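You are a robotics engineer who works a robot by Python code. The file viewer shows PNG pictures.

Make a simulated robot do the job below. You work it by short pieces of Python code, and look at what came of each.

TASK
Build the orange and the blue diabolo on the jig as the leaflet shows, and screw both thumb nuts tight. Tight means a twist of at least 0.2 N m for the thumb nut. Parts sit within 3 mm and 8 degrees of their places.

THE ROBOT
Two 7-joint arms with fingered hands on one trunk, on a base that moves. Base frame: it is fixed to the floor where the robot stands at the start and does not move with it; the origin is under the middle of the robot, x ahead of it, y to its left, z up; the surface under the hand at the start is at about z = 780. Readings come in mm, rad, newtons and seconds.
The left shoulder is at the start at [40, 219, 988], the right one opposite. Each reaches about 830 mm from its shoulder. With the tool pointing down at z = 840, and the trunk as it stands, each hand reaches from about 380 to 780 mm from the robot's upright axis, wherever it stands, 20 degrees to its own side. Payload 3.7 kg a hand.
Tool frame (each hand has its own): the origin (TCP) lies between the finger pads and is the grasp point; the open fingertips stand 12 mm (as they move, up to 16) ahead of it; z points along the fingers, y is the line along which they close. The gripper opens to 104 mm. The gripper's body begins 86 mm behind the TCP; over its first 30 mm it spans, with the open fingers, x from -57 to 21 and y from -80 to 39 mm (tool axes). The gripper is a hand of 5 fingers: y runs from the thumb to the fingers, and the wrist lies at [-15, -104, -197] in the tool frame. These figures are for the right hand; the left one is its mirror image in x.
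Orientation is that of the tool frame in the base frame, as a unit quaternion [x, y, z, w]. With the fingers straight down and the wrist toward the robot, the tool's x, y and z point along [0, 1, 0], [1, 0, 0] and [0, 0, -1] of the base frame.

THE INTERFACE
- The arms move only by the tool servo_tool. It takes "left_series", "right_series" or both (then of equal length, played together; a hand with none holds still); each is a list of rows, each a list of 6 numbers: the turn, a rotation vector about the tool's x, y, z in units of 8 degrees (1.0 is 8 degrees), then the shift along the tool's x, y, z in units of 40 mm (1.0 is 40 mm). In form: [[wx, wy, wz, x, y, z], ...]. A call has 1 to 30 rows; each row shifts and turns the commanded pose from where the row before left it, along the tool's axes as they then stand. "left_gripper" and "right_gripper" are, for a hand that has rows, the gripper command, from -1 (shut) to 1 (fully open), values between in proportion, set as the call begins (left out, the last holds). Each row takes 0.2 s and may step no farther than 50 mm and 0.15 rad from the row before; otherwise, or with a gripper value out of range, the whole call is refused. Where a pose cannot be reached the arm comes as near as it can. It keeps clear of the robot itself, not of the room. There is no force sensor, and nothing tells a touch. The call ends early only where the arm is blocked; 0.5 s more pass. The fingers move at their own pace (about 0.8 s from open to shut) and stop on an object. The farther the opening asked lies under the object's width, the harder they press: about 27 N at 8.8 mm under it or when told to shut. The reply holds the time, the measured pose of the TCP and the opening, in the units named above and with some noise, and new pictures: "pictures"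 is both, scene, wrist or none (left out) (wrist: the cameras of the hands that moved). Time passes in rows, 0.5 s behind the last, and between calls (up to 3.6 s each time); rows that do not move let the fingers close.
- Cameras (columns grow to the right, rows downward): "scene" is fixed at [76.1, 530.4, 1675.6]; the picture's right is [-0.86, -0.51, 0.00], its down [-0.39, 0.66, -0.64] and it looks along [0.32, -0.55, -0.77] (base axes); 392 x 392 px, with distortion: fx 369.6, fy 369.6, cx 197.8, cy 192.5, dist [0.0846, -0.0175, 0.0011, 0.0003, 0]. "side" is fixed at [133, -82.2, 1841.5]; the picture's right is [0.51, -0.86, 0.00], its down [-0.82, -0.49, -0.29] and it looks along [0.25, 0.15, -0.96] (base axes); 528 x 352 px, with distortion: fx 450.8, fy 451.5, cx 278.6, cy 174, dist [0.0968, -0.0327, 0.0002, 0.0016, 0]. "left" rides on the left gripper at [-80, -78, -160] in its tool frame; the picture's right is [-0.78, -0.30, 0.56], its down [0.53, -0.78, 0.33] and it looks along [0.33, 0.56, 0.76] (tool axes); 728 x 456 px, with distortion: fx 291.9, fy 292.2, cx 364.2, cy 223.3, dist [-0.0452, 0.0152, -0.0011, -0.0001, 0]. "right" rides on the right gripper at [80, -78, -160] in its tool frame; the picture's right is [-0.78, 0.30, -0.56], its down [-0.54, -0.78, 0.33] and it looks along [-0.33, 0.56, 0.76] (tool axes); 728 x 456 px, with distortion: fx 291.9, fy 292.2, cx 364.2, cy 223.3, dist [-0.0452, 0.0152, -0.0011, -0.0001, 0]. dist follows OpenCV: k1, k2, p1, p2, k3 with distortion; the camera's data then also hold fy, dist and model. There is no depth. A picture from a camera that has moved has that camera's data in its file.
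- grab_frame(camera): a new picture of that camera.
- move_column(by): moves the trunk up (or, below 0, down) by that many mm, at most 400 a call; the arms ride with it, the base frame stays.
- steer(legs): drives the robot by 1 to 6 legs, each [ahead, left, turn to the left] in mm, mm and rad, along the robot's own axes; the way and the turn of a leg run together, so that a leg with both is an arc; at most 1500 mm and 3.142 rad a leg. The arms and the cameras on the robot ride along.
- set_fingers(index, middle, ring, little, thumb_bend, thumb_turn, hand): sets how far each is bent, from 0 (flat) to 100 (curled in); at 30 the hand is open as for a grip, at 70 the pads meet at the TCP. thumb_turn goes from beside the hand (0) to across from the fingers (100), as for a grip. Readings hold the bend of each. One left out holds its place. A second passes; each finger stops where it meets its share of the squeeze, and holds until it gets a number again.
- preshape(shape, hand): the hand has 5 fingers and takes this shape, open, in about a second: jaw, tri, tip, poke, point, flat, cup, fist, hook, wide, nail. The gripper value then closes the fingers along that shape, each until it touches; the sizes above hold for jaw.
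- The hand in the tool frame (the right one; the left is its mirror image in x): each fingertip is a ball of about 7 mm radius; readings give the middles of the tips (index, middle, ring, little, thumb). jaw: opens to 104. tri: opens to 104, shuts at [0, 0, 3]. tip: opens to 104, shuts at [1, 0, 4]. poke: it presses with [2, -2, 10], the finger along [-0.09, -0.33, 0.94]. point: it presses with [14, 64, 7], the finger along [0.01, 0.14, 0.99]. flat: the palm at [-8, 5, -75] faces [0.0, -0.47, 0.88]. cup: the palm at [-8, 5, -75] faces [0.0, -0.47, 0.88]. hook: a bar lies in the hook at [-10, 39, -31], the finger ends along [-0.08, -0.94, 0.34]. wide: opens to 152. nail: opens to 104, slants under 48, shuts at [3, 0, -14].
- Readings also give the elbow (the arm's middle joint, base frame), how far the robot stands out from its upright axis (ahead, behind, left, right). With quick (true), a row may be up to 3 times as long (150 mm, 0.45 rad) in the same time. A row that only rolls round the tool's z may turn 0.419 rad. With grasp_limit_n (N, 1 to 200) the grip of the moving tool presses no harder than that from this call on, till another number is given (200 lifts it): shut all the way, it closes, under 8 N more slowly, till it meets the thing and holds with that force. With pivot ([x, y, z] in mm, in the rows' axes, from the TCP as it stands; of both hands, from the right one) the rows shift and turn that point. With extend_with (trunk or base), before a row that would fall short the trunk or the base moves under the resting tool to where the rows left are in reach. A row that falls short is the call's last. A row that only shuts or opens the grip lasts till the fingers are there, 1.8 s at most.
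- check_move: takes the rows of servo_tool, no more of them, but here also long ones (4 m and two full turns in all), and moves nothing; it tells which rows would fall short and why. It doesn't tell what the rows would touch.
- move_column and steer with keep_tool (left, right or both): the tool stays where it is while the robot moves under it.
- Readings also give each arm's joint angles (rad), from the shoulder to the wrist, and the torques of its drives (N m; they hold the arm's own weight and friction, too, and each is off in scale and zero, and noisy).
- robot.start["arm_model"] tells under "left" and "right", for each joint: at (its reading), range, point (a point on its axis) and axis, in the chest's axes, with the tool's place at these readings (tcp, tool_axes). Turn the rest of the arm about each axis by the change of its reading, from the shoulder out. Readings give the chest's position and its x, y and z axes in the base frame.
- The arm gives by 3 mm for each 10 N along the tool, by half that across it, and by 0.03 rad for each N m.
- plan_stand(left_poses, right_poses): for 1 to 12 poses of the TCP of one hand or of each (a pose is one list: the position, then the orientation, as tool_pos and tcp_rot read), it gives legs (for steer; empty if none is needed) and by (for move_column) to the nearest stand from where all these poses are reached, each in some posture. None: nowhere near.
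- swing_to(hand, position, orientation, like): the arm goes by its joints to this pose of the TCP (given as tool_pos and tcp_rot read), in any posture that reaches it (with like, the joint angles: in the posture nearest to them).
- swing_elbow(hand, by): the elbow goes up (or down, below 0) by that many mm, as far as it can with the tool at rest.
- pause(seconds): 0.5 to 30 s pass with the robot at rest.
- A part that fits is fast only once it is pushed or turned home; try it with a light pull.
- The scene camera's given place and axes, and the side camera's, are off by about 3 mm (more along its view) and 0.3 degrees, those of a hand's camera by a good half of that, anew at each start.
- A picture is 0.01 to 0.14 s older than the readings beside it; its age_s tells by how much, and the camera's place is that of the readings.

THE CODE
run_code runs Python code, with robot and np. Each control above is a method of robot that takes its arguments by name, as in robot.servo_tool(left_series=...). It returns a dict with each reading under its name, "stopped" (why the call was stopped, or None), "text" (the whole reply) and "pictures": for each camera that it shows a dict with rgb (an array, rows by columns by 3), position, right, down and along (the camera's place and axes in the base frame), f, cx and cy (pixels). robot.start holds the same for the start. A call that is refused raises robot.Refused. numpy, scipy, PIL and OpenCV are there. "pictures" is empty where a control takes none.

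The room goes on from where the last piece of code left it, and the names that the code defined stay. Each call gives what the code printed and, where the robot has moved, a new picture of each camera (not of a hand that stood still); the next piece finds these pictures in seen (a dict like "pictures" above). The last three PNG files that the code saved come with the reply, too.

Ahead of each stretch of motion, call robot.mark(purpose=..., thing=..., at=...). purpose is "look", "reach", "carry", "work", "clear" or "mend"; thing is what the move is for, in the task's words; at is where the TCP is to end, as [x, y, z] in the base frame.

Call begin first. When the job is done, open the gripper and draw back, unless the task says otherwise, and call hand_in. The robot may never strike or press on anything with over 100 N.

Request:
begin()

```text
The code runs in /workdir/runs/start0.
time_s: 0.0
left_tool_pos: [478.6, 345.6, 1059.0]
left_tcp_rot: [0.707, 0.707, -0.001, 0.0]
left_width: 103.7
left_shape: jaw
left_bend: [30.0, 30.0, 30.0, 30.0, 30.0, 97.0]
left_fingertips: [[-6.1, 58.3, 3.1], [11.3, 58.8, 4.3], [28.1, 60.1, 0.3], [42.7, 56.7, -19.5], [-0.5, -58.7, 2.6]]
left_joint angles: [1.613, 0.904, -0.621, 1.618, 1.196, -2.011, 0.456]
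left_joint torques: [12.11, 0.78, 3.73, 0.96, -0.31, 0.82, 0.1]
left_elbow: [242.7, 462.0, 1012.0]
right_tool_pos: [479.3, -166.3, 1098.9]
right_tcp_rot: [0.707, 0.707, -0.001, 0.0]
right_width: 103.6
right_shape: jaw
right_bend: [30.0, 30.0, 30.0, 30.0, 30.0, 97.0]
right_fingertips: [[5.8, 58.5, 2.4], [-11.2, 58.8, 4.1], [-28.0, 58.1, 0.3], [-42.0, 57.1, -18.9], [-0.6, -59.5, 1.9]]
right_joint angles: [1.925, 0.576, -0.979, 1.59, -1.831, 1.991, -2.257]
right_joint torques: [14.13, -0.86, 4.75, -0.41, -0.51, -0.58, -0.06]
right_elbow: [292.7, -378.4, 1094.3]
trunk travel left (down, up): [-225.0, 246.0]
robot x, y, heading: [-0.4, -1.0, 0.0]
stands out: [556.0, 428.0, 539.0, 456.0]
chest position: [0.9, 0.2, 988.0]
chest axes: [[1.0, 0.0, -0.0015], [0.0, 1.0, -0.0007], [0.0015, 0.0007, 1.0]]
at 0 s; pictures: scene, right, left, side
```

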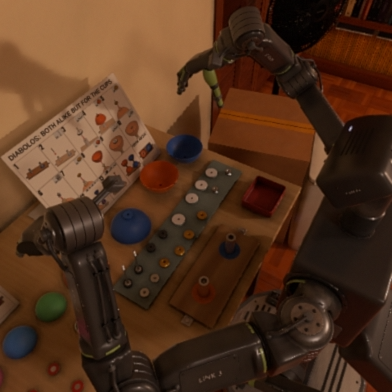

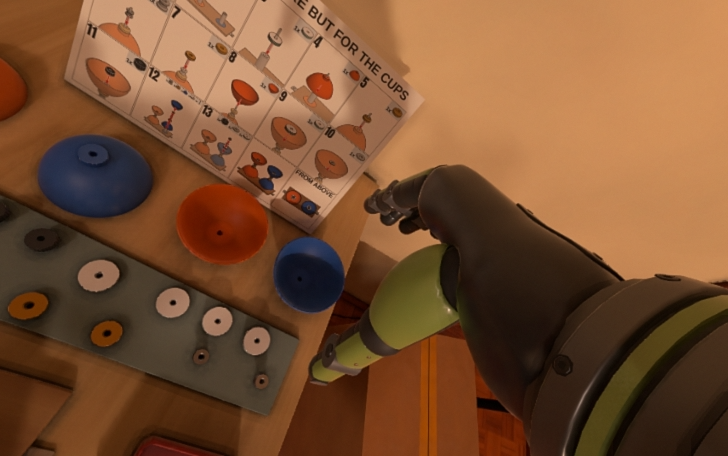

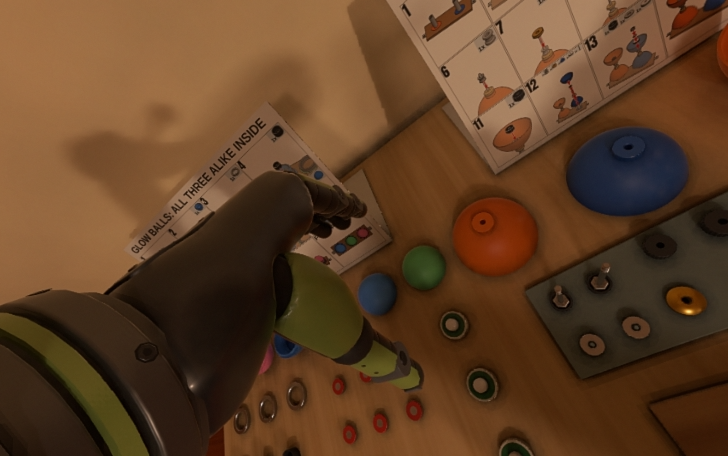

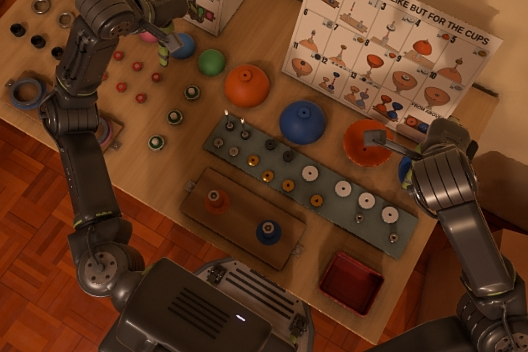

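```python
import numpy as np, cv2, os
from PIL import Image
print(robot.start.keys())
print(robot.start['arm_model'])
P=robot.start['pictures']
for k,v in P.items():
    print(k,{a:(b if a!='rgb' else b.shape) for a,b in v.items()})
def up(img,box,s,name,gain=1.0,gam=1.0):
    x0,y0,x1,y1=box
    c=img[y0:y1,x0:x1].astype(np.float32)/255
    c=np.clip((c*gain),0,1)**gam
    c=cv2.resize((c*255).astype(np.uint8),None,fx=s,fy=s,interpolation=cv2.INTER_CUBIC)
    Image.fromarray(c).save(name)
up(P['right']['rgb'],(50,0,440,240),3.5,'a.png',1.3)
up(P['side']['rgb'],(270,0,510,160),5,'b.png',1.3)
up(P['scene']['rgb'],(0,60,170,230),6,'c.png',1.3)
```

```text
dict_keys(['stopped', 'text', 'time_s', 'left_tool_pos', 'left_tcp_rot', 'left_width', 'left_shape', 'left_bend', 'left_fingertips', 'left_joint angles', 'left_joint torques', 'left_elbow', 'right_tool_pos', 'right_tcp_rot', 'right_width', 'right_shape', 'right_bend', 'right_fingertips', 'right_joint angles', 'right_joint torques', 'right_elbow', 'trunk travel left (down, up)', 'robot x, y, heading', 'stands out', 'chest position', 'chest axes', 'pictures', 'arm_model'])
{'left': {'at': [1.61338, 0.90391, -0.62099, 1.61879, 1.1959, -2.01097, 0.45501], 'range': [[-1.15192, 2.96706], [-0.40143, 2.56563], [-2.56563, 2.56563], [0.03491, 2.51327], [-2.86234, 2.86234], [-2.00713, 2.00713], [-3.00197, 3.00197]], 'point': [[38.5, 149.9, 0.8], [38.5, 218.4, 0.8], [97.3, 293.2, 3.5], [242.9, 460.4, 26.3], [292.3, 438.5, 105.4], [370.1, 359.3, 270.7], [403.3, 359.4, 226.8]], 'axis': [[0.0, -1.0, -0.0007], [-0.0441, -0.0007, 0.999], [-0.6179, -0.7857, -0.0278], [0.6641, -0.5026, -0.5535], [-0.3908, 0.3978, -0.8301], [-0.3499, -0.8983, -0.2657], [-0.6037, -0.0007, 0.7972]], 'slides': [False, False, False, False, False, False, False],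 'tcp': [475.0, 344.5, 73.7], 'tool_axes': [[-0.0006, 1.0, 0.0004], [1.0, 0.0006, 0.0024], [0.0024, 0.0004, -1.0]]}, 'right': {'at': [1.9244, 0.57578, -0.97965, 1.58947, -1.83015, 1.99055, -2.25706], 'range': [[-1.15192, 2.96706], [-0.40143, 2.56563], [-2.56563, 2.56563], [0.03491, 2.51327], [-2.86234, 2.86234], [-2.00713, 2.00713], [-3.00197, 3.00197]], 'point': [[38.5, -151.4, 0.5], [38.5, -219.9, 0.5], [113.3, -271.7, 28.2], [292.6, -378.7, 106.5], [328.6, -323.2, 175.8], [371.5, -182.7, 310.1], [404.6, -182.6, 266.2]], 'axis': [[0.0, -1.0, -0.0007], [0.3477, 0.0007, -0.9376], [0.7864, -0.5447, 0.2913], [-0.5733, -0.4679, 0.6726], [0.2154, 0.706, 0.6747], [-0.6171, 0.6339, -0.4662], [0.6033, 0.0007, -0.7975]], 'slides': [False, False, False, False, False, False, False], 'tcp': [476.3, -167.5, 113.1], 'tool_axes': [[-0.0002, 1.0, 0.0008], [1.0, 0.0002, 0.0019], [0.0019, 0.0008, -1.0]]}}
scene {'position': array([  76.1,  530.4, 1675.6]), 'right': array([-0.8621, -0.5067,  0.    ]), 'down': array([-0.3906,  0.6646, -0.637 ]), 'along': array([ 0.3228, -0.5491, -0.7709]), 'f': 369.6, 'cx': 197.8, 'cy': 192.5, 'fy': 369.6, 'dist': array([ 0.0846, -0.0175,  0.0011,  0.0003,  0.    ]), 'model': 'radial', 'age_s': 0.038, 'rgb': (392, 392, 3)}
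right {'position': array([ 402.4,  -84.9, 1258.7]), 'right': array([ 0.2966, -0.7761,  0.5566]), 'down': array([-0.7765, -0.5352, -0.3326]), 'along': array([ 0.556 , -0.3336, -0.7613]), 'f': 291.9, 'cx': 364.2, 'cy': 223.3, 'fy': 292.2, 'dist': array([-0.0452,  0.0152, -0.0011, -0.0001,  0.    ]), 'model': 'radial', 'age_s': 0.031, 'rgb': (456, 728, 3)}
left {'position': array([ 401.3,  267.1, 1219. ]), 'right': array([-0.2949, -0.7768, -0.5565]), 'down': array([-0.7782,  0.5331, -0.3318]), 'along': array([ 0.5544,  0.3353, -0.7617]), 'f': 291.9, 'cx': 364.2, 'cy': 223.3, 'fy': 292.2, 'dist': array([-0.0452,  0.0152, -0.0011, -0.0001,  0.    ]), 'model': 'radial', 'age_s': 0.03, 'rgb': (456, 728, 3)}
side {'position': array([ 133. ,  -82.2, 1841.5]), 'right': array([ 0.5121, -0.8589,  0.    ]), 'down': array([-0.8223, -0.4903, -0.2888]), 'along': array([ 0.248 ,  0.1479, -0.9574]), 'f': 450.8, 'cx': 278.6, 'cy': 174.0, 'fy': 451.5, 'dist': array([ 0.0968, -0.0327,  0.0002,  0.0016,  0.    ]), 'model': 'radial', 'age_s': 0.029, 'rgb': (352, 528, 3)}
at 0 s; pictures: a.png, b.png, c.png
```

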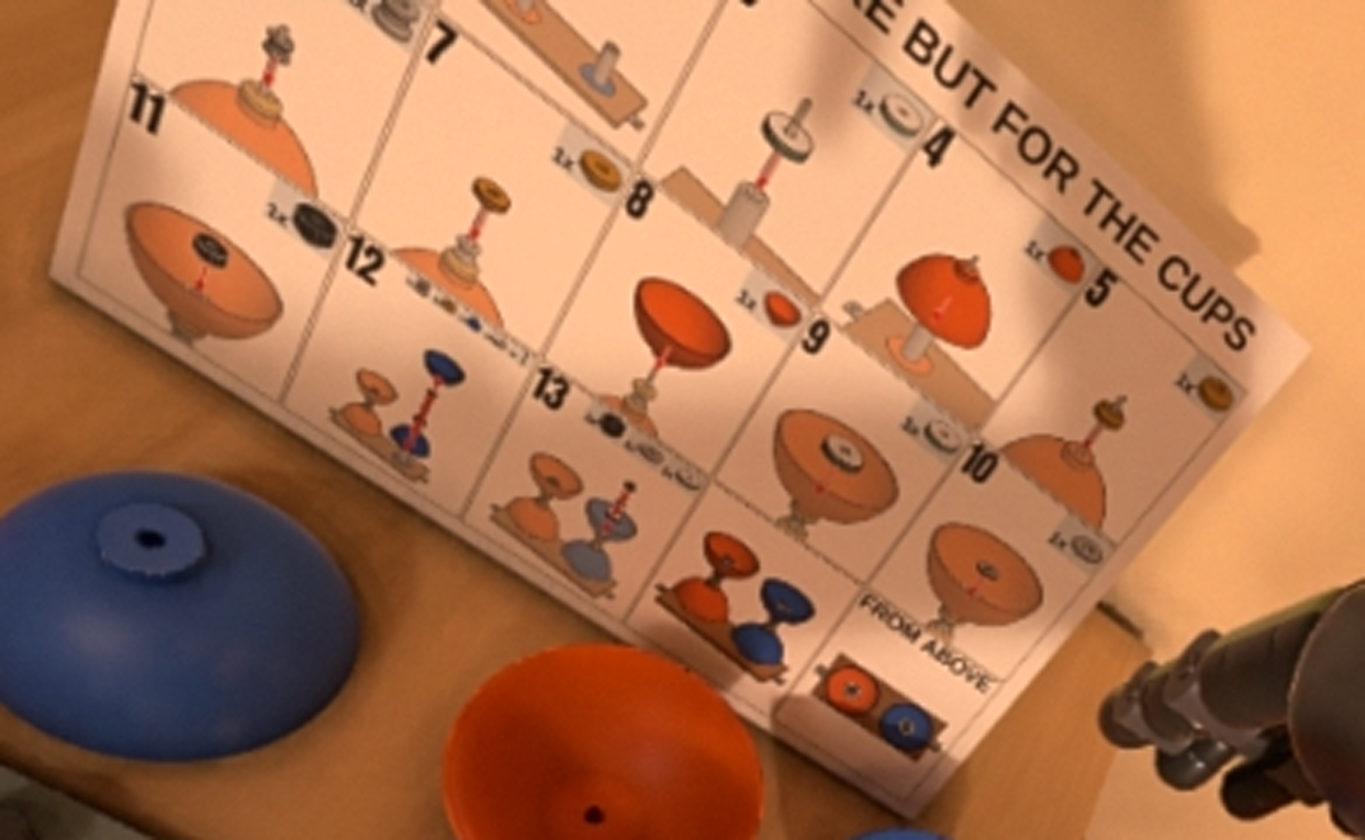

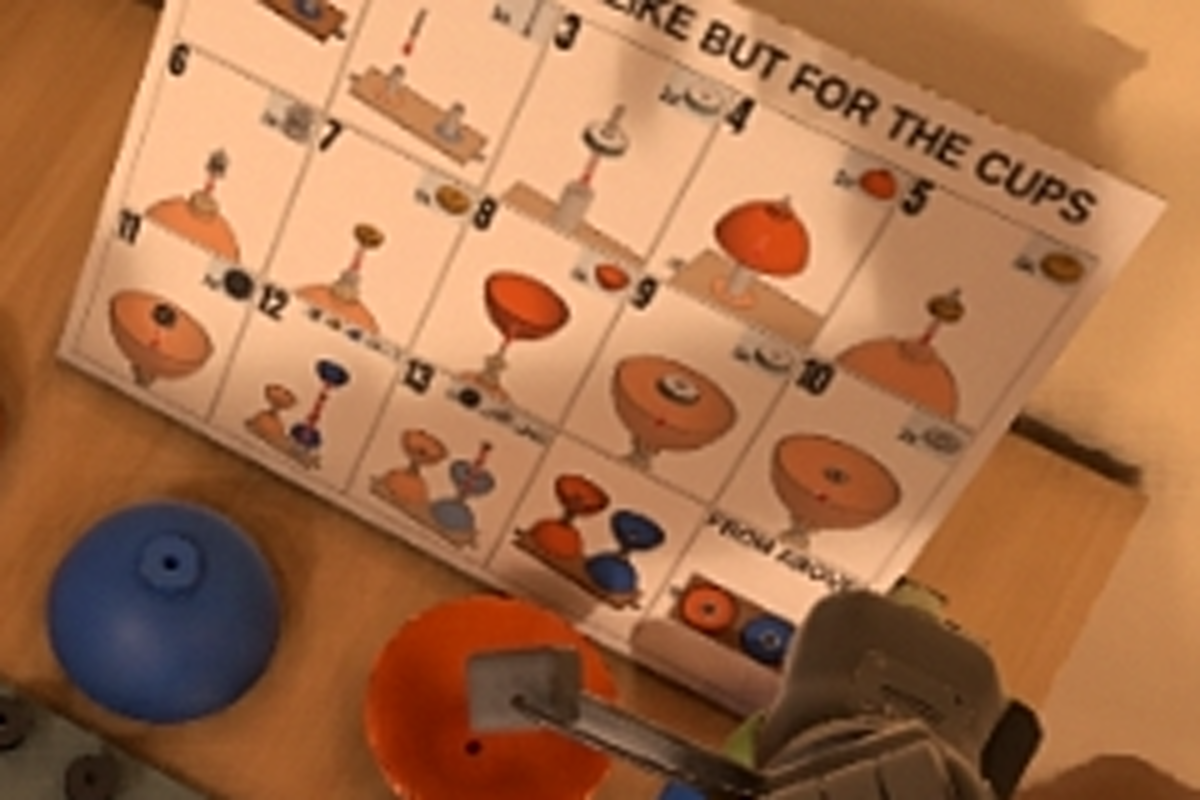

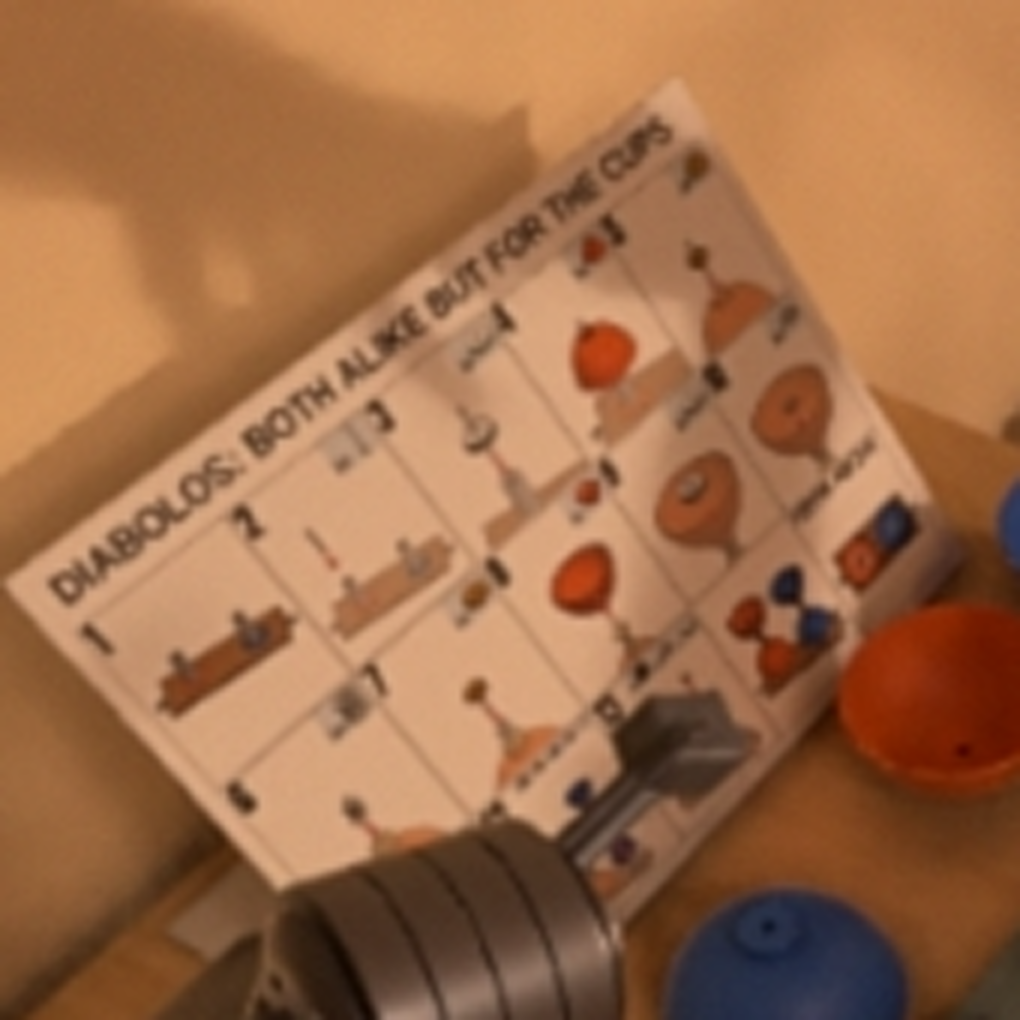

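```python
def avg(cam,n=6):
    acc=None
    for i in range(n):
        r=robot.grab_frame(camera=cam)
        p=r['pictures'][cam]
        acc=p['rgb'].astype(np.float32) if acc is None else acc+p['rgb']
    p=dict(p); p['rgb']=(acc/n)
    p['r']={k:v for k,v in r.items() if k!='pictures'}
    return p
A0={c:avg(c,6) for c in ['side','scene','left','right']}
print(A0['right']['r']['time_s'])
up(A0['side']['rgb'],(170,50,440,320),4.5,'a.png',1.5,0.8)
up(A0['right']['rgb'],(0,120,360,456),3.5,'b.png',1.5,0.8)
up(A0['left']['rgb'],(430,100,728,456),3.5,'c.png',1.5,0.8)
```

```text
Traceback (most recent call last):
  File "code2", line 12, in <module>
    print(A0['right']['r']['time_s'])
          ~~~~~~~~~~~~~~~~^^^^^^^^^^
KeyError: 'time_s'
at 0 s; pictures: none, as the robot has not moved
```

```python
print(A0['right']['r'])
up(A0['side']['rgb'],(170,50,440,320),4.5,'a.png',1.5,0.8)
up(A0['right']['rgb'],(0,120,360,456),3.5,'b.png',1.5,0.8)
up(A0['left']['rgb'],(430,100,728,456),3.5,'c.png',1.5,0.8)
```

```text
{'stopped': None, 'text': 'taken', 'taken': ''}
at 0 s; pictures: a.png, b.png, c.png
```

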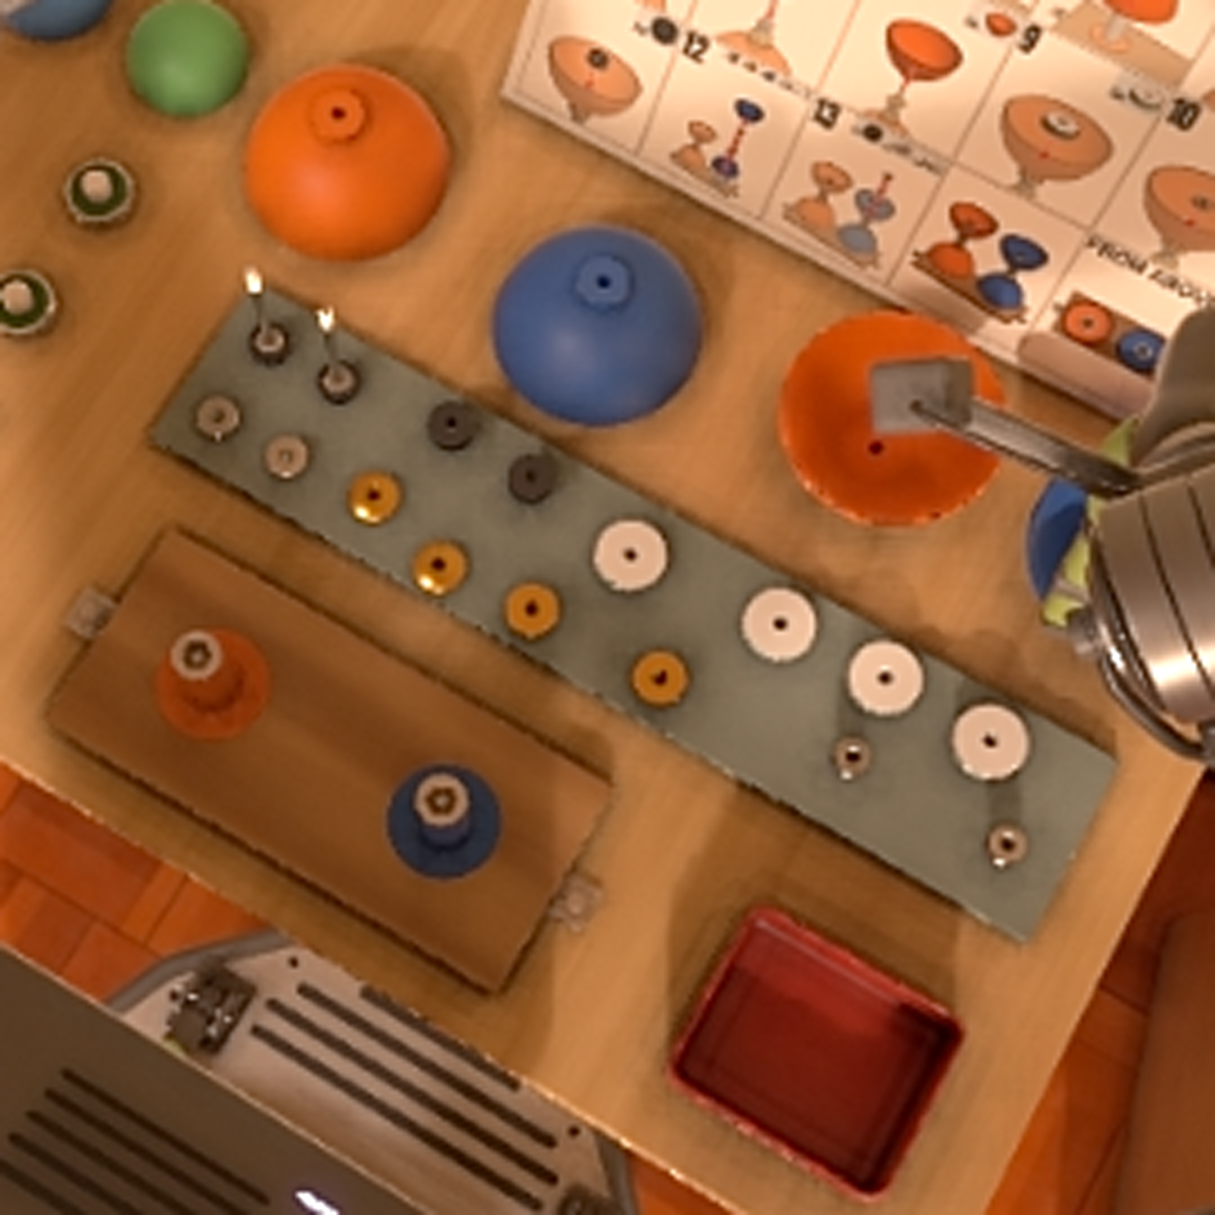

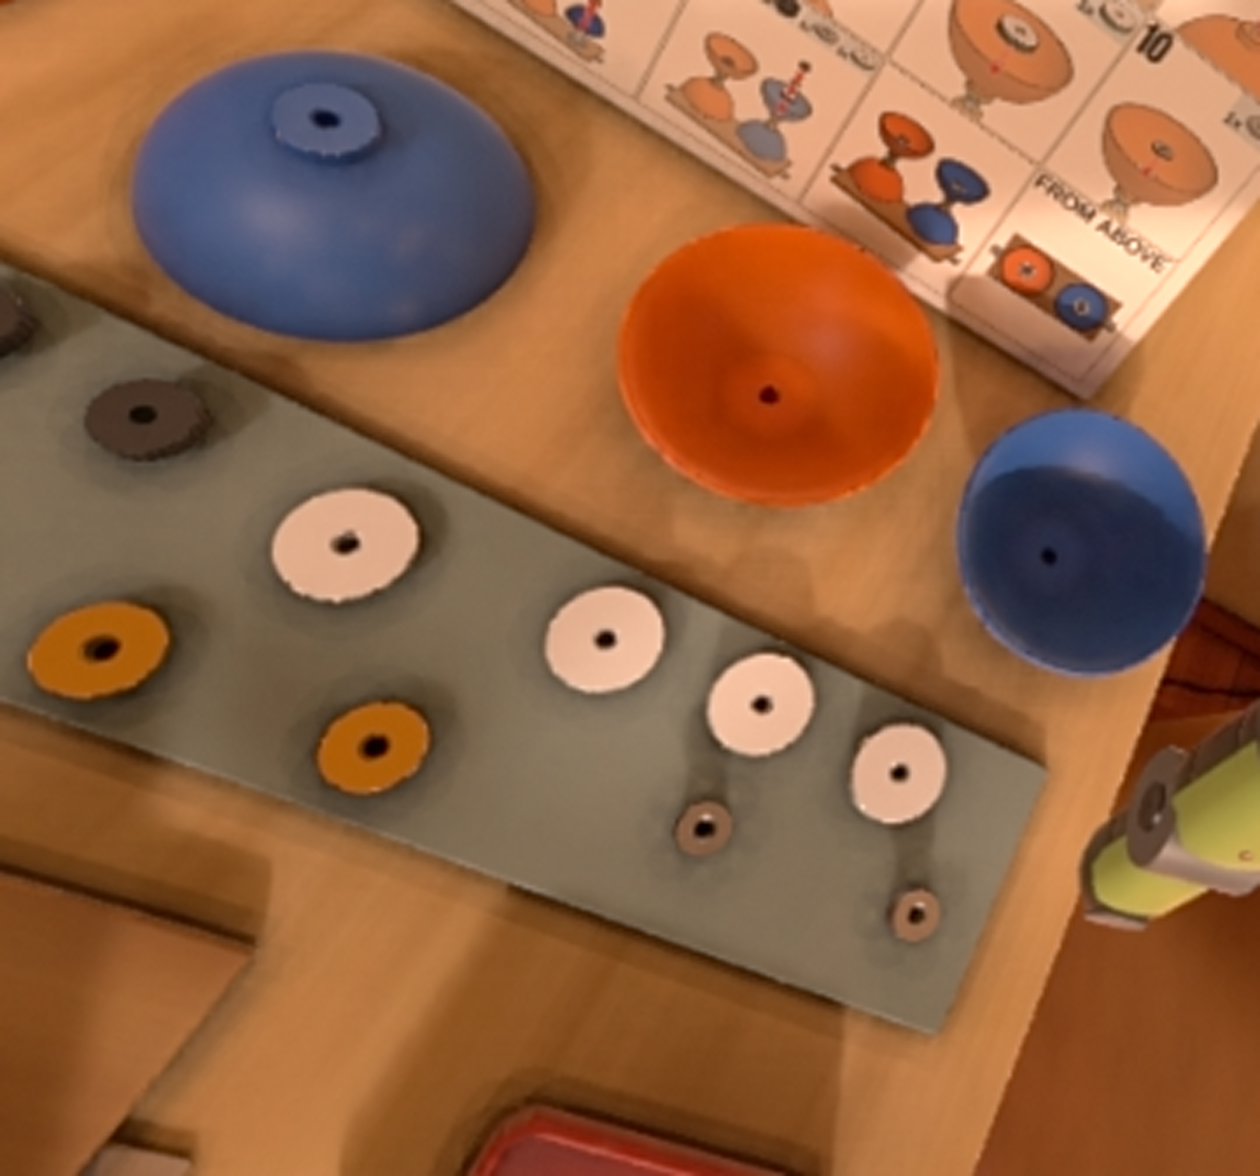

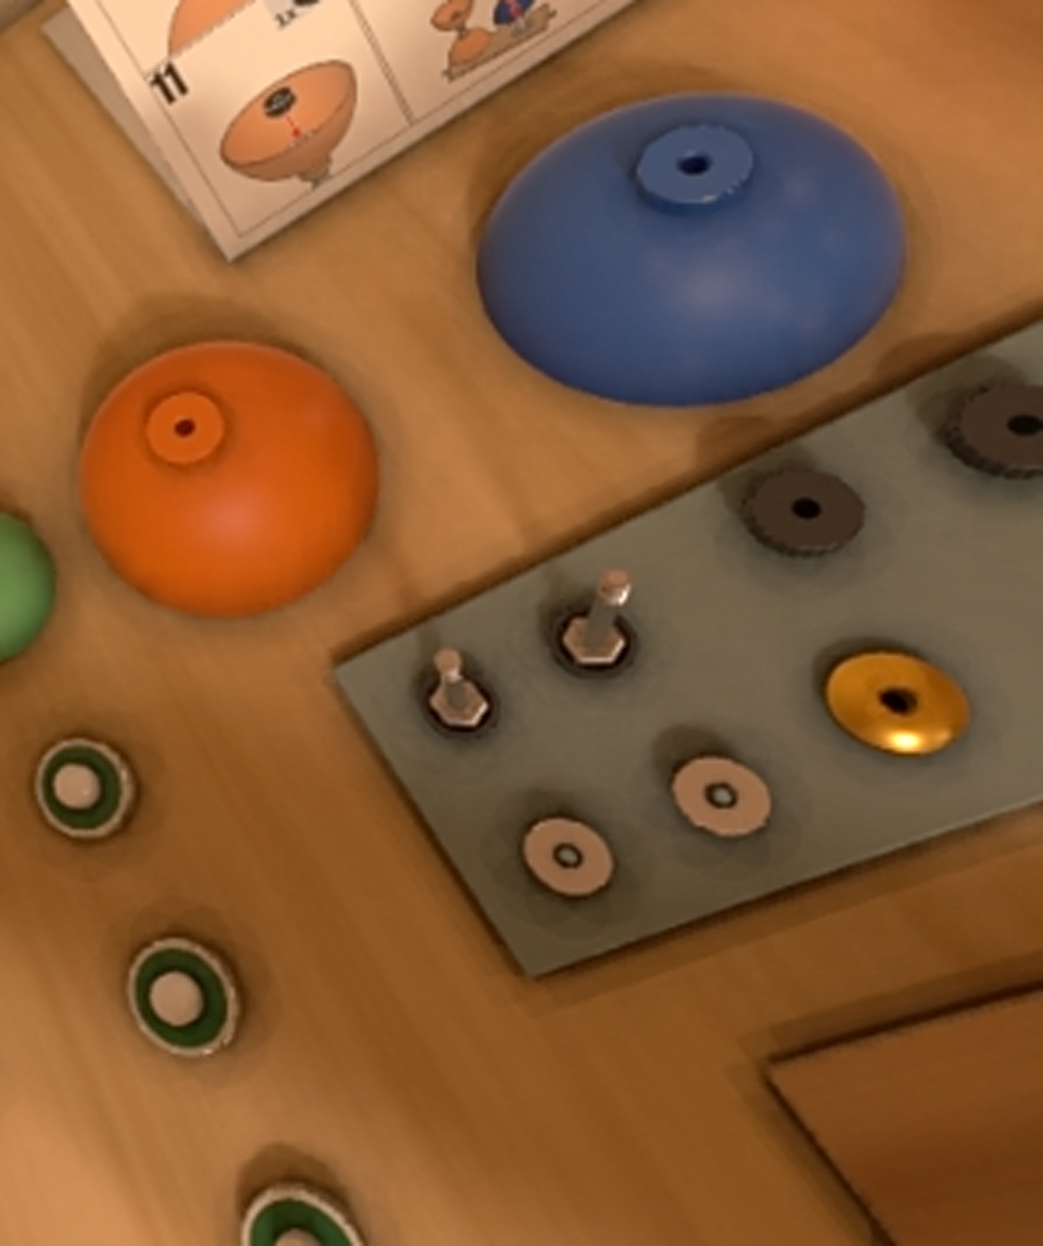

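```python
up(A0['right']['rgb'],(60,0,260,150),7,'a.png',1.3,1)
up(A0['right']['rgb'],(220,0,430,190),6,'b.png',1.3,1)
up(A0['left']['rgb'],(380,0,728,180),4,'c.png',1.3,1)
```

```text
at 0 s; pictures: a.png, b.png, c.png
```

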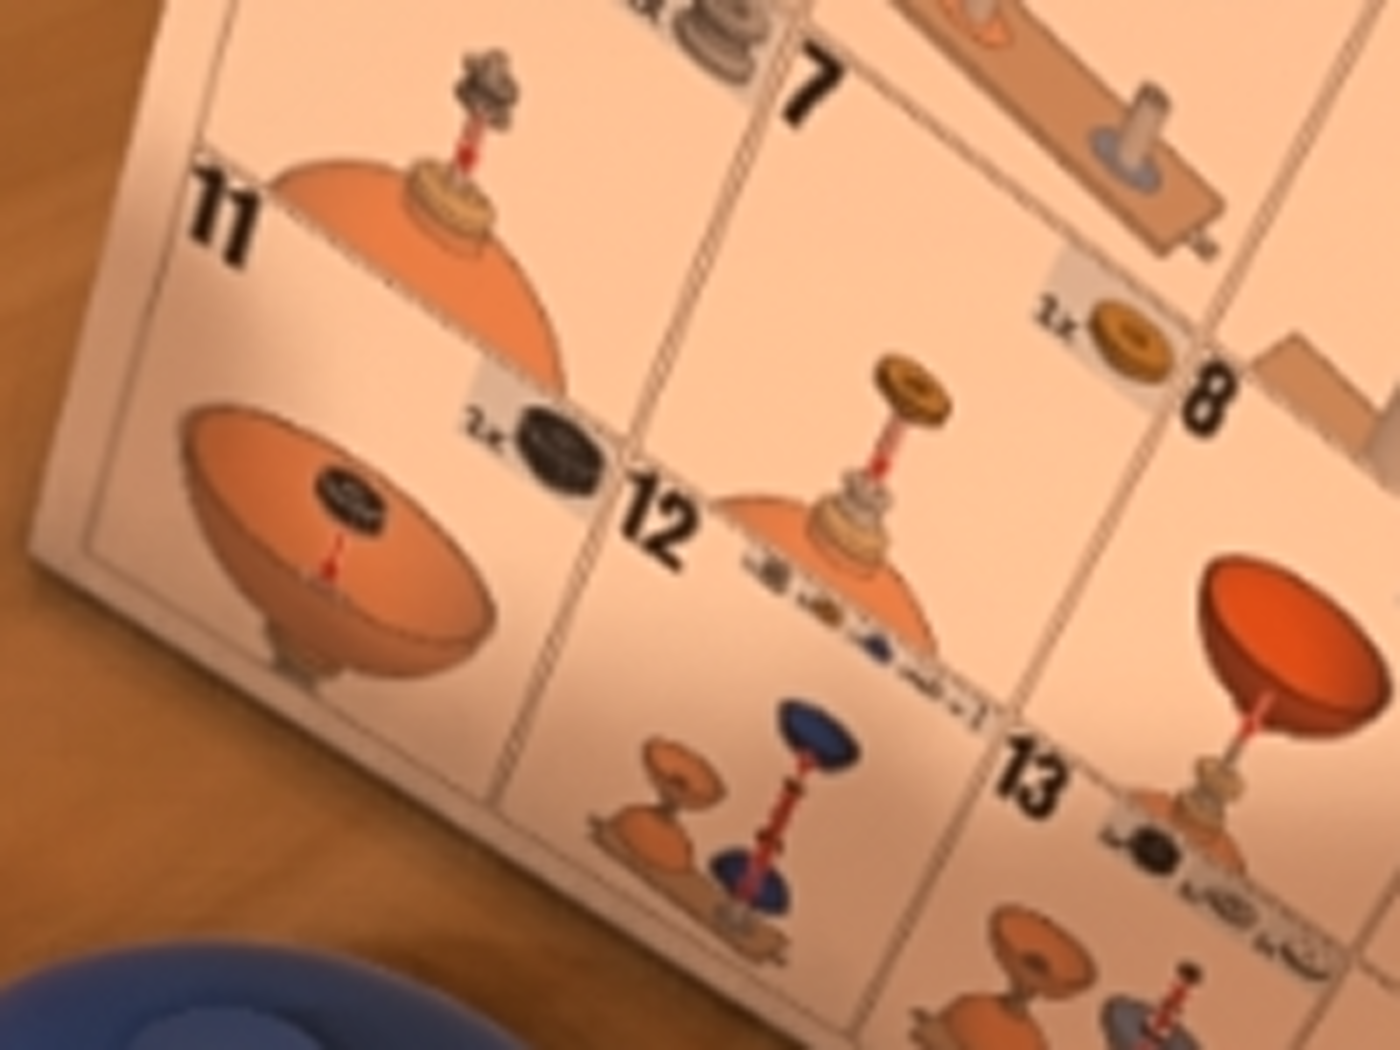

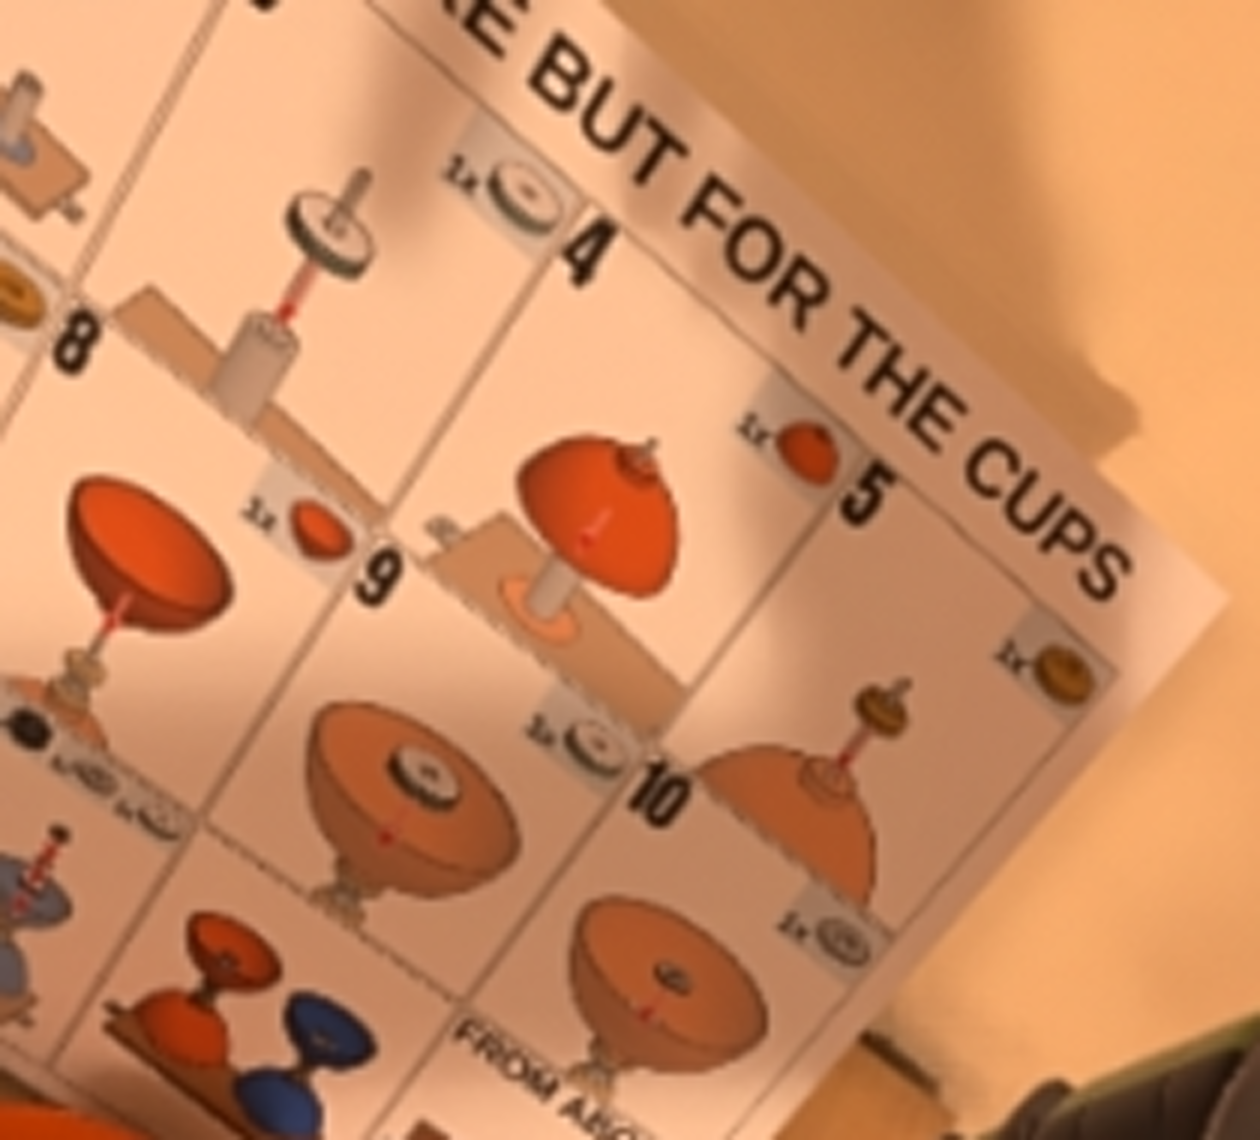

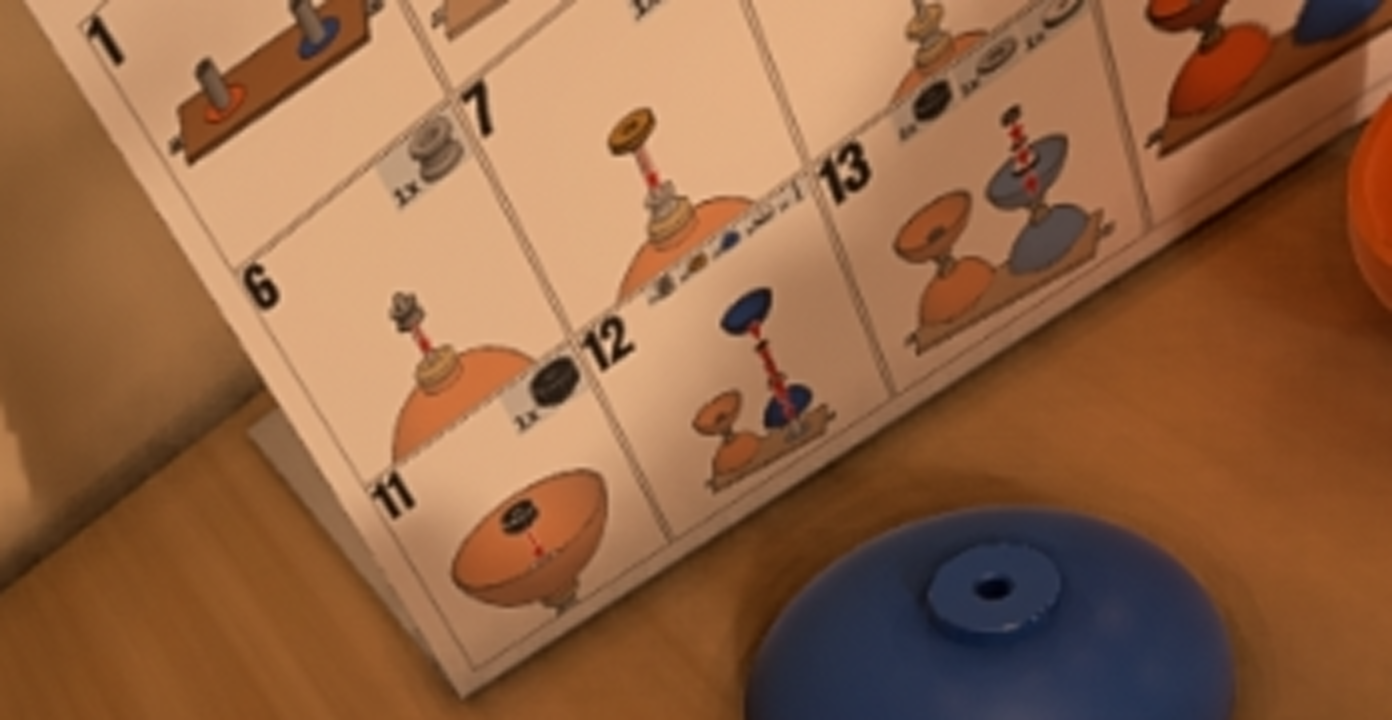

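```python
lib='''
import numpy as np, cv2
from PIL import Image
from scipy.spatial.transform import Rotation as Rot, Slerp
from scipy.optimize import least_squares
def KD(p):
    return np.array([[p['f'],0,p['cx']],[0,p.get('fy',p['f']),p['cy']],[0,0,1.]]),np.array(p['dist'],float)
def RC(p):
    R=np.array([p['right'],p['down'],p['along']],float)
    u,s,vt=np.linalg.svd(R); return u@vt
def proj(p,X):
    X=np.atleast_2d(np.array(X,float)); K,D=KD(p)
    Xc=(X-p['position'])@RC(p).T
    uv,_=cv2.projectPoints(Xc,np.zeros(3),np.zeros(3),K,D)
    return uv.reshape(-1,2)
def ray(p,uv):
    K,D=KD(p)
    n=cv2.undistortPointsIter(np.array(uv,float).reshape(-1,1,2),K,D,None,None,(3,50,1e-9)).reshape(-1,2)
    d=np.c_[n,np.ones(len(n))]@RC(p)
    return d/np.linalg.norm(d,axis=1)[:,None]
def onz(p,uv,z):
    d=ray(p,uv); t=(z-p['position'][2])/d[:,2]
    return np.squeeze(p['position']+d*t[:,None])
def tri(obs):
    A=np.zeros((3,3));b=np.zeros(3)
    for p,uv in obs:
        d=ray(p,uv)[0];M=np.eye(3)-np.outer(d,d);A+=M;b+=M@p['position']
    X=np.linalg.solve(A,b)
    r=least_squares(lambda X:np.concatenate([proj(p,X)[0]-uv for p,uv in obs]),X)
    return r.x,r.fun
def ortho(p,x0,x1,y0,y1,z,s):
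    # top view: up = +x, left = +y
    xs=np.arange(x1,x0,-1/s); ys=np.arange(y1,y0,-1/s)
    Y,X=np.meshgrid(ys,xs)
    uv=proj(p,np.c_[X.ravel(),Y.ravel(),np.full(X.size,z)]).astype(np.float32).reshape(X.shape+(2,))
    return cv2.remap(np.asarray(p['rgb'],np.float32),uv[...,0],uv[...,1],cv2.INTER_CUBIC)
def sv(img,name,gain=1.4,gam=0.85):
    Image.fromarray((np.clip(np.asarray(img,np.float32)/255*gain,0,1)**gam*255).astype(np.uint8)).save(name)
'''
open('lib.py','w').write(lib); exec(lib)
np.set_printoptions(precision=2,suppress=True,linewidth=160)
def S(u,v): return np.array([170+(u+.5)/4.5-.5,50+(v+.5)/4.5-.5])
def Rr(u,v): return np.array([(u+.5)/3.5-.5,120+(v+.5)/3.5-.5])
def L(u,v): return np.array([430+(u+.5)/3.5-.5,100+(v+.5)/3.5-.5])
s,r,l=A0['side'],A0['right'],A0['left']
items={
'blueDome':[(s,S(603,282)),(r,Rr(324,119)),(l,L(694,164))],
'orDome':[(s,S(338,113)),(l,L(184,427))],
'orUp':[(s,S(876,447)),(r,Rr(769,395))],
'nut2':[(s,S(531,476)),(r,Rr(142,414)),(l,L(1022,425))],
'nut1':[(s,S(451,423)),(l,L(806,509))],
'w1':[(s,S(630,554)),(r,Rr(345,543))],
'w2':[(s,S(779,623)),(r,Rr(605,638))],
'w3':[(s,S(885,678)),(r,Rr(761,704))],
'w4':[(s,S(990,740)),(r,Rr(899,772))],
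'cf1':[(s,S(531,608)),(r,Rr(101,649))],
'cf2':[(s,S(659,677)),(r,Rr(374,746))],
'cd1':[(s,S(373,494)),(l,L(897,700))],
'sp1':[(s,S(852,756)),(r,Rr(704,828))],
'sp2':[(s,S(1006,844)),(r,Rr(916,914))],
'sw1':[(s,S(217,416)),(l,L(567,855))],
'sw2':[(s,S(287,456)),(l,L(721,795))],
'b1tip':[(s,S(252,276)),(l,L(447,660))],
'b2tip':[(s,S(325,316)),(l,L(615,583))],
'b1head':[(s,S(269,341)),(l,L(459,704))],
'b2head':[(s,S(338,380)),(l,L(594,637))],
'matc1':[(s,S(150,438)),(l,L(533,976))],
'matc2':[(s,S(1115,760)),(r,Rr(1047,770))],
'matc3':[(s,S(1026,940)),(r,Rr(935,1032))],
'jigc1':[(s,S(172,528)),(l,L(771,1062))],
'jigc2':[(s,S(611,785)),(r,Rr(254,945))],
}
for k,o in items.items():
    X,e=tri(o); print(k,X,e)
up(A0['scene']['rgb'],(100,120,300,340),6,'a.png',1.8,0.8)
sv(ortho(s,200,700,-350,400,785,2),'b.png')
```

```text
blueDome [557.41  99.35 844.02] [ 0.54 -0.7  -0.97  1.78 -0.82 -1.23]
orDome [566.56 273.13 847.17] [ 0.05 -0.09  0.03  0.05]
orUp [593.93 -66.18 731.4 ] [-0.32 -0.43  0.19  0.3 ]
nut2 [455.3   82.62 806.34] [ 0.66 -0.73 -1.05  2.46 -0.9  -1.74]
nut1 [457.   135.82 806.31] [ 0.06 -0.05  0.01  0.03]
w1 [450.15  19.55 783.59] [-0.42 -0.84  0.17  0.44]
w2 [459.16 -69.59 773.86] [-0.21 -0.16  0.11  0.09]
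w3 [ 461.09 -133.9   774.99] [ 0.23  0.05 -0.13 -0.04]
w4 [ 458.26 -196.87  781.93] [ 0.68 -0.09 -0.42  0.04]
cf1 [394.98  49.46 787.2 ] [-0.32 -0.62  0.12  0.29]
cf2 [397.26 -28.82 783.78] [-0.26 -0.26  0.11  0.14]
cd1 [402.95 152.37 798.8 ] [ 0.19 -0.12 -0.    0.09]
sp1 [ 412.08 -138.14  783.81] [ 0.24  0.06 -0.13 -0.04]
sp2 [ 411.64 -227.61  789.18] [ 0.83 -0.11 -0.5   0.05]
sw1 [397.08 248.44 800.89] [ 0.31 -0.13 -0.03  0.14]
sw2 [396.98 203.62 800.39] [ 0.17 -0.09 -0.01  0.08]
b1tip [450.53 248.41 883.13] [ 0.54 -0.38  0.01  0.27]
b2tip [449.62 204.12 885.39] [ 0.28 -0.23  0.02  0.14]
b1head [448.94 248.66 799.34] [ 0.1  -0.07 -0.    0.06]
b2head [449.98 203.17 799.71] [ 0.49 -0.36  0.02  0.27]
matc1 [370.18 276.76 789.01] [ 0.26 -0.07 -0.04  0.11]
matc2 [ 483.42 -257.43  783.63] [ 1.3  -0.61 -0.89  0.38]
matc3 [ 375.46 -259.32  777.89] [ 0.69 -0.1  -0.42  0.05]
jigc1 [333.67 236.2  790.98] [ 0.87 -0.23 -0.13  0.34]
jigc2 [335.63 -36.03 771.67] [ 0.  0. -0. -0.]
at 0 s; pictures: a.png, b.png
```

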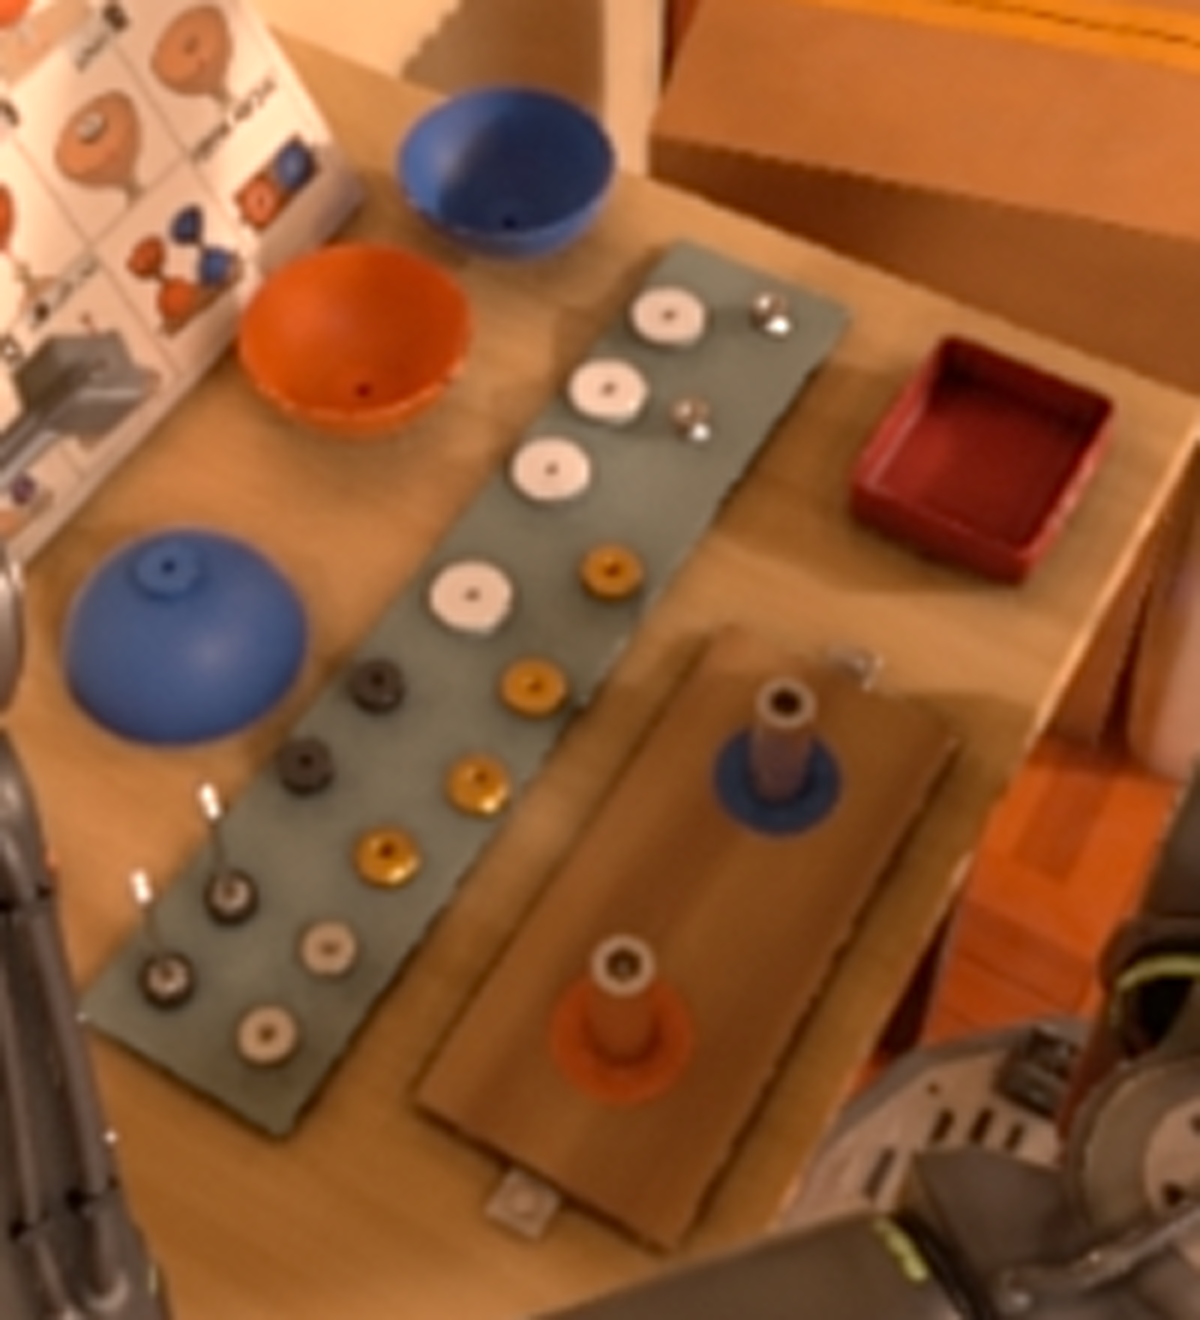

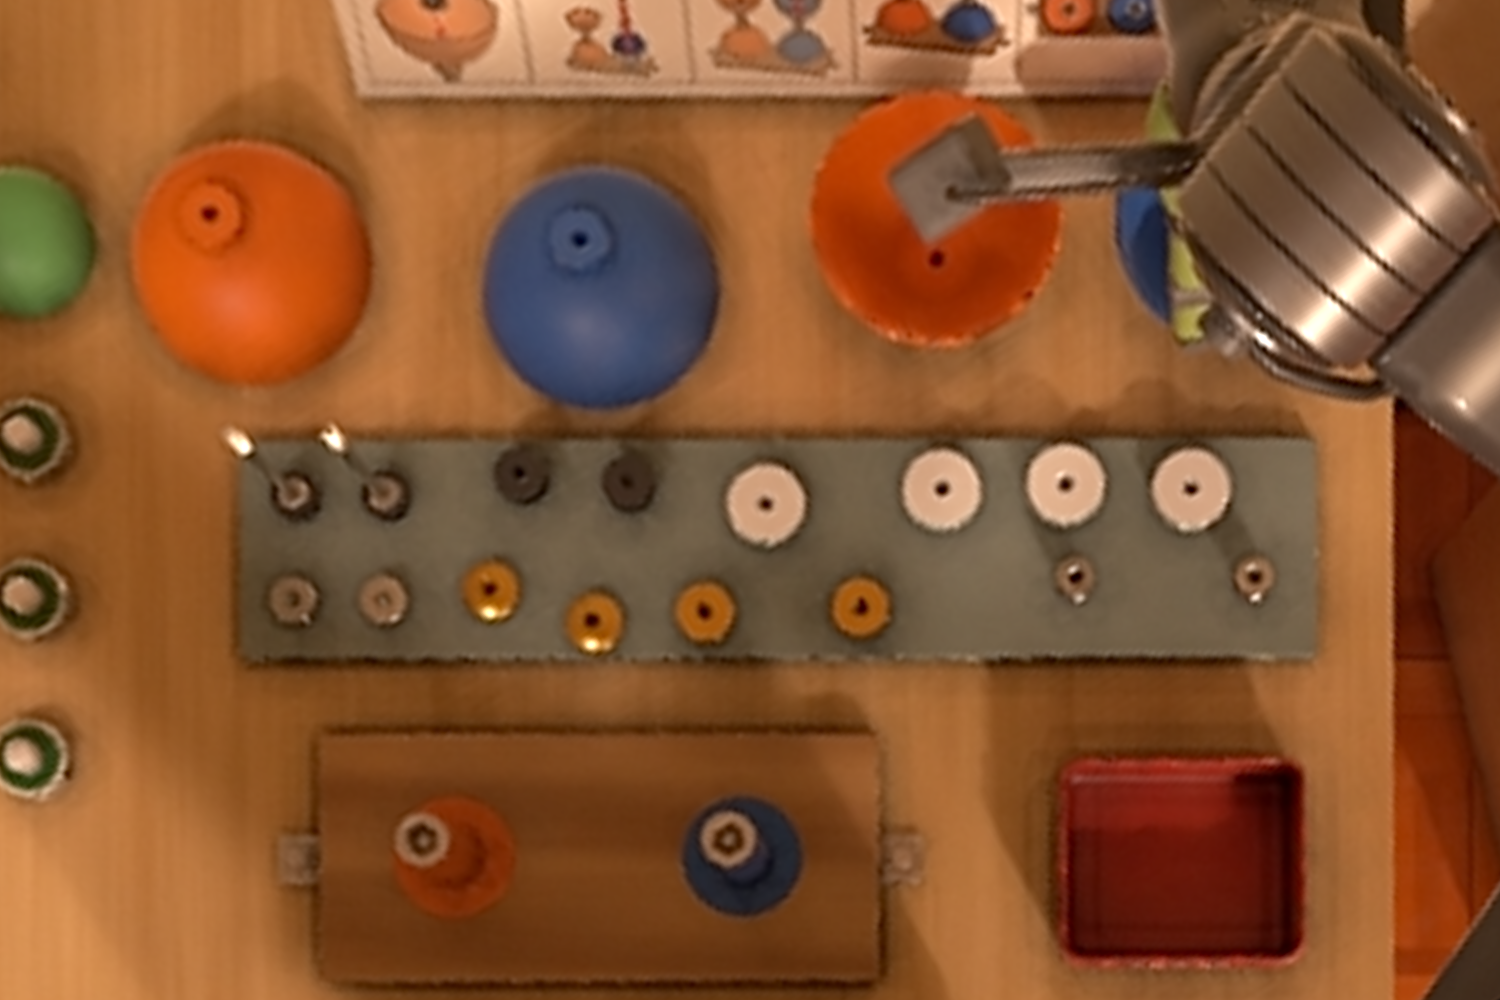

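```python
import time
t=time.time()
for i in range(5):
    p=robot.grab_frame(camera='left')['pictures']['left']; print(p['position'],p['along']*1000,p['age_s'])
print(time.time()-t)
print([m for m in dir(robot) if not m.startswith('_')])
q=[0.7071,0.7071,0,0]
for name,lp,rp in [('all',[[268,172,870]+q,[268,172,1000]+q,[270,28,950]+q,[450,248,860]+q,[566,273,850]+q,[557,99,850]+q],[[268,172,870]+q,[268,172,1000]+q,[270,28,950]+q,[412,-227,800]+q,[566,-218,850]+q])]:
    print(robot.plan_stand(left_poses=lp,right_poses=rp))
print(robot.plan_stand(left_poses=[[268,172,870]+q,[268,172,1000]+q,[270,28,950]+q,[450,248,860]+q,[566,273,850]+q,[557,99,850]+q]))
print(os.cpu_count())
```

```text
[ 401.3  267.1 1219. ] [ 554.4  335.3 -761.7] 0.03
[ 401.3  267.1 1219. ] [ 554.4  335.3 -761.7] 0.03
[ 401.3  267.1 1219. ] [ 554.4  335.3 -761.7] 0.03
[ 401.3  267.1 1219. ] [ 554.4  335.3 -761.7] 0.03
[ 401.3  267.1 1219. ] [ 554.4  335.3 -761.7] 0.03
2.1594619750976562
['Refused', 'start']
{'stopped': None, 'text': 'legs: [[0.0, 75.0, 0.0]]\nby: -100.0', 'legs': [[0.0, 75.0, 0.0]], 'by': -100.0, 'pictures': {}}
{'stopped': None, 'text': 'legs: [[0.0, 75.0, 0.0]]\nby: -100.0', 'legs': [[0.0, 75.0, 0.0]], 'by': -100.0, 'pictures': {}}
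2
at 0 s; pictures: scene, side
```

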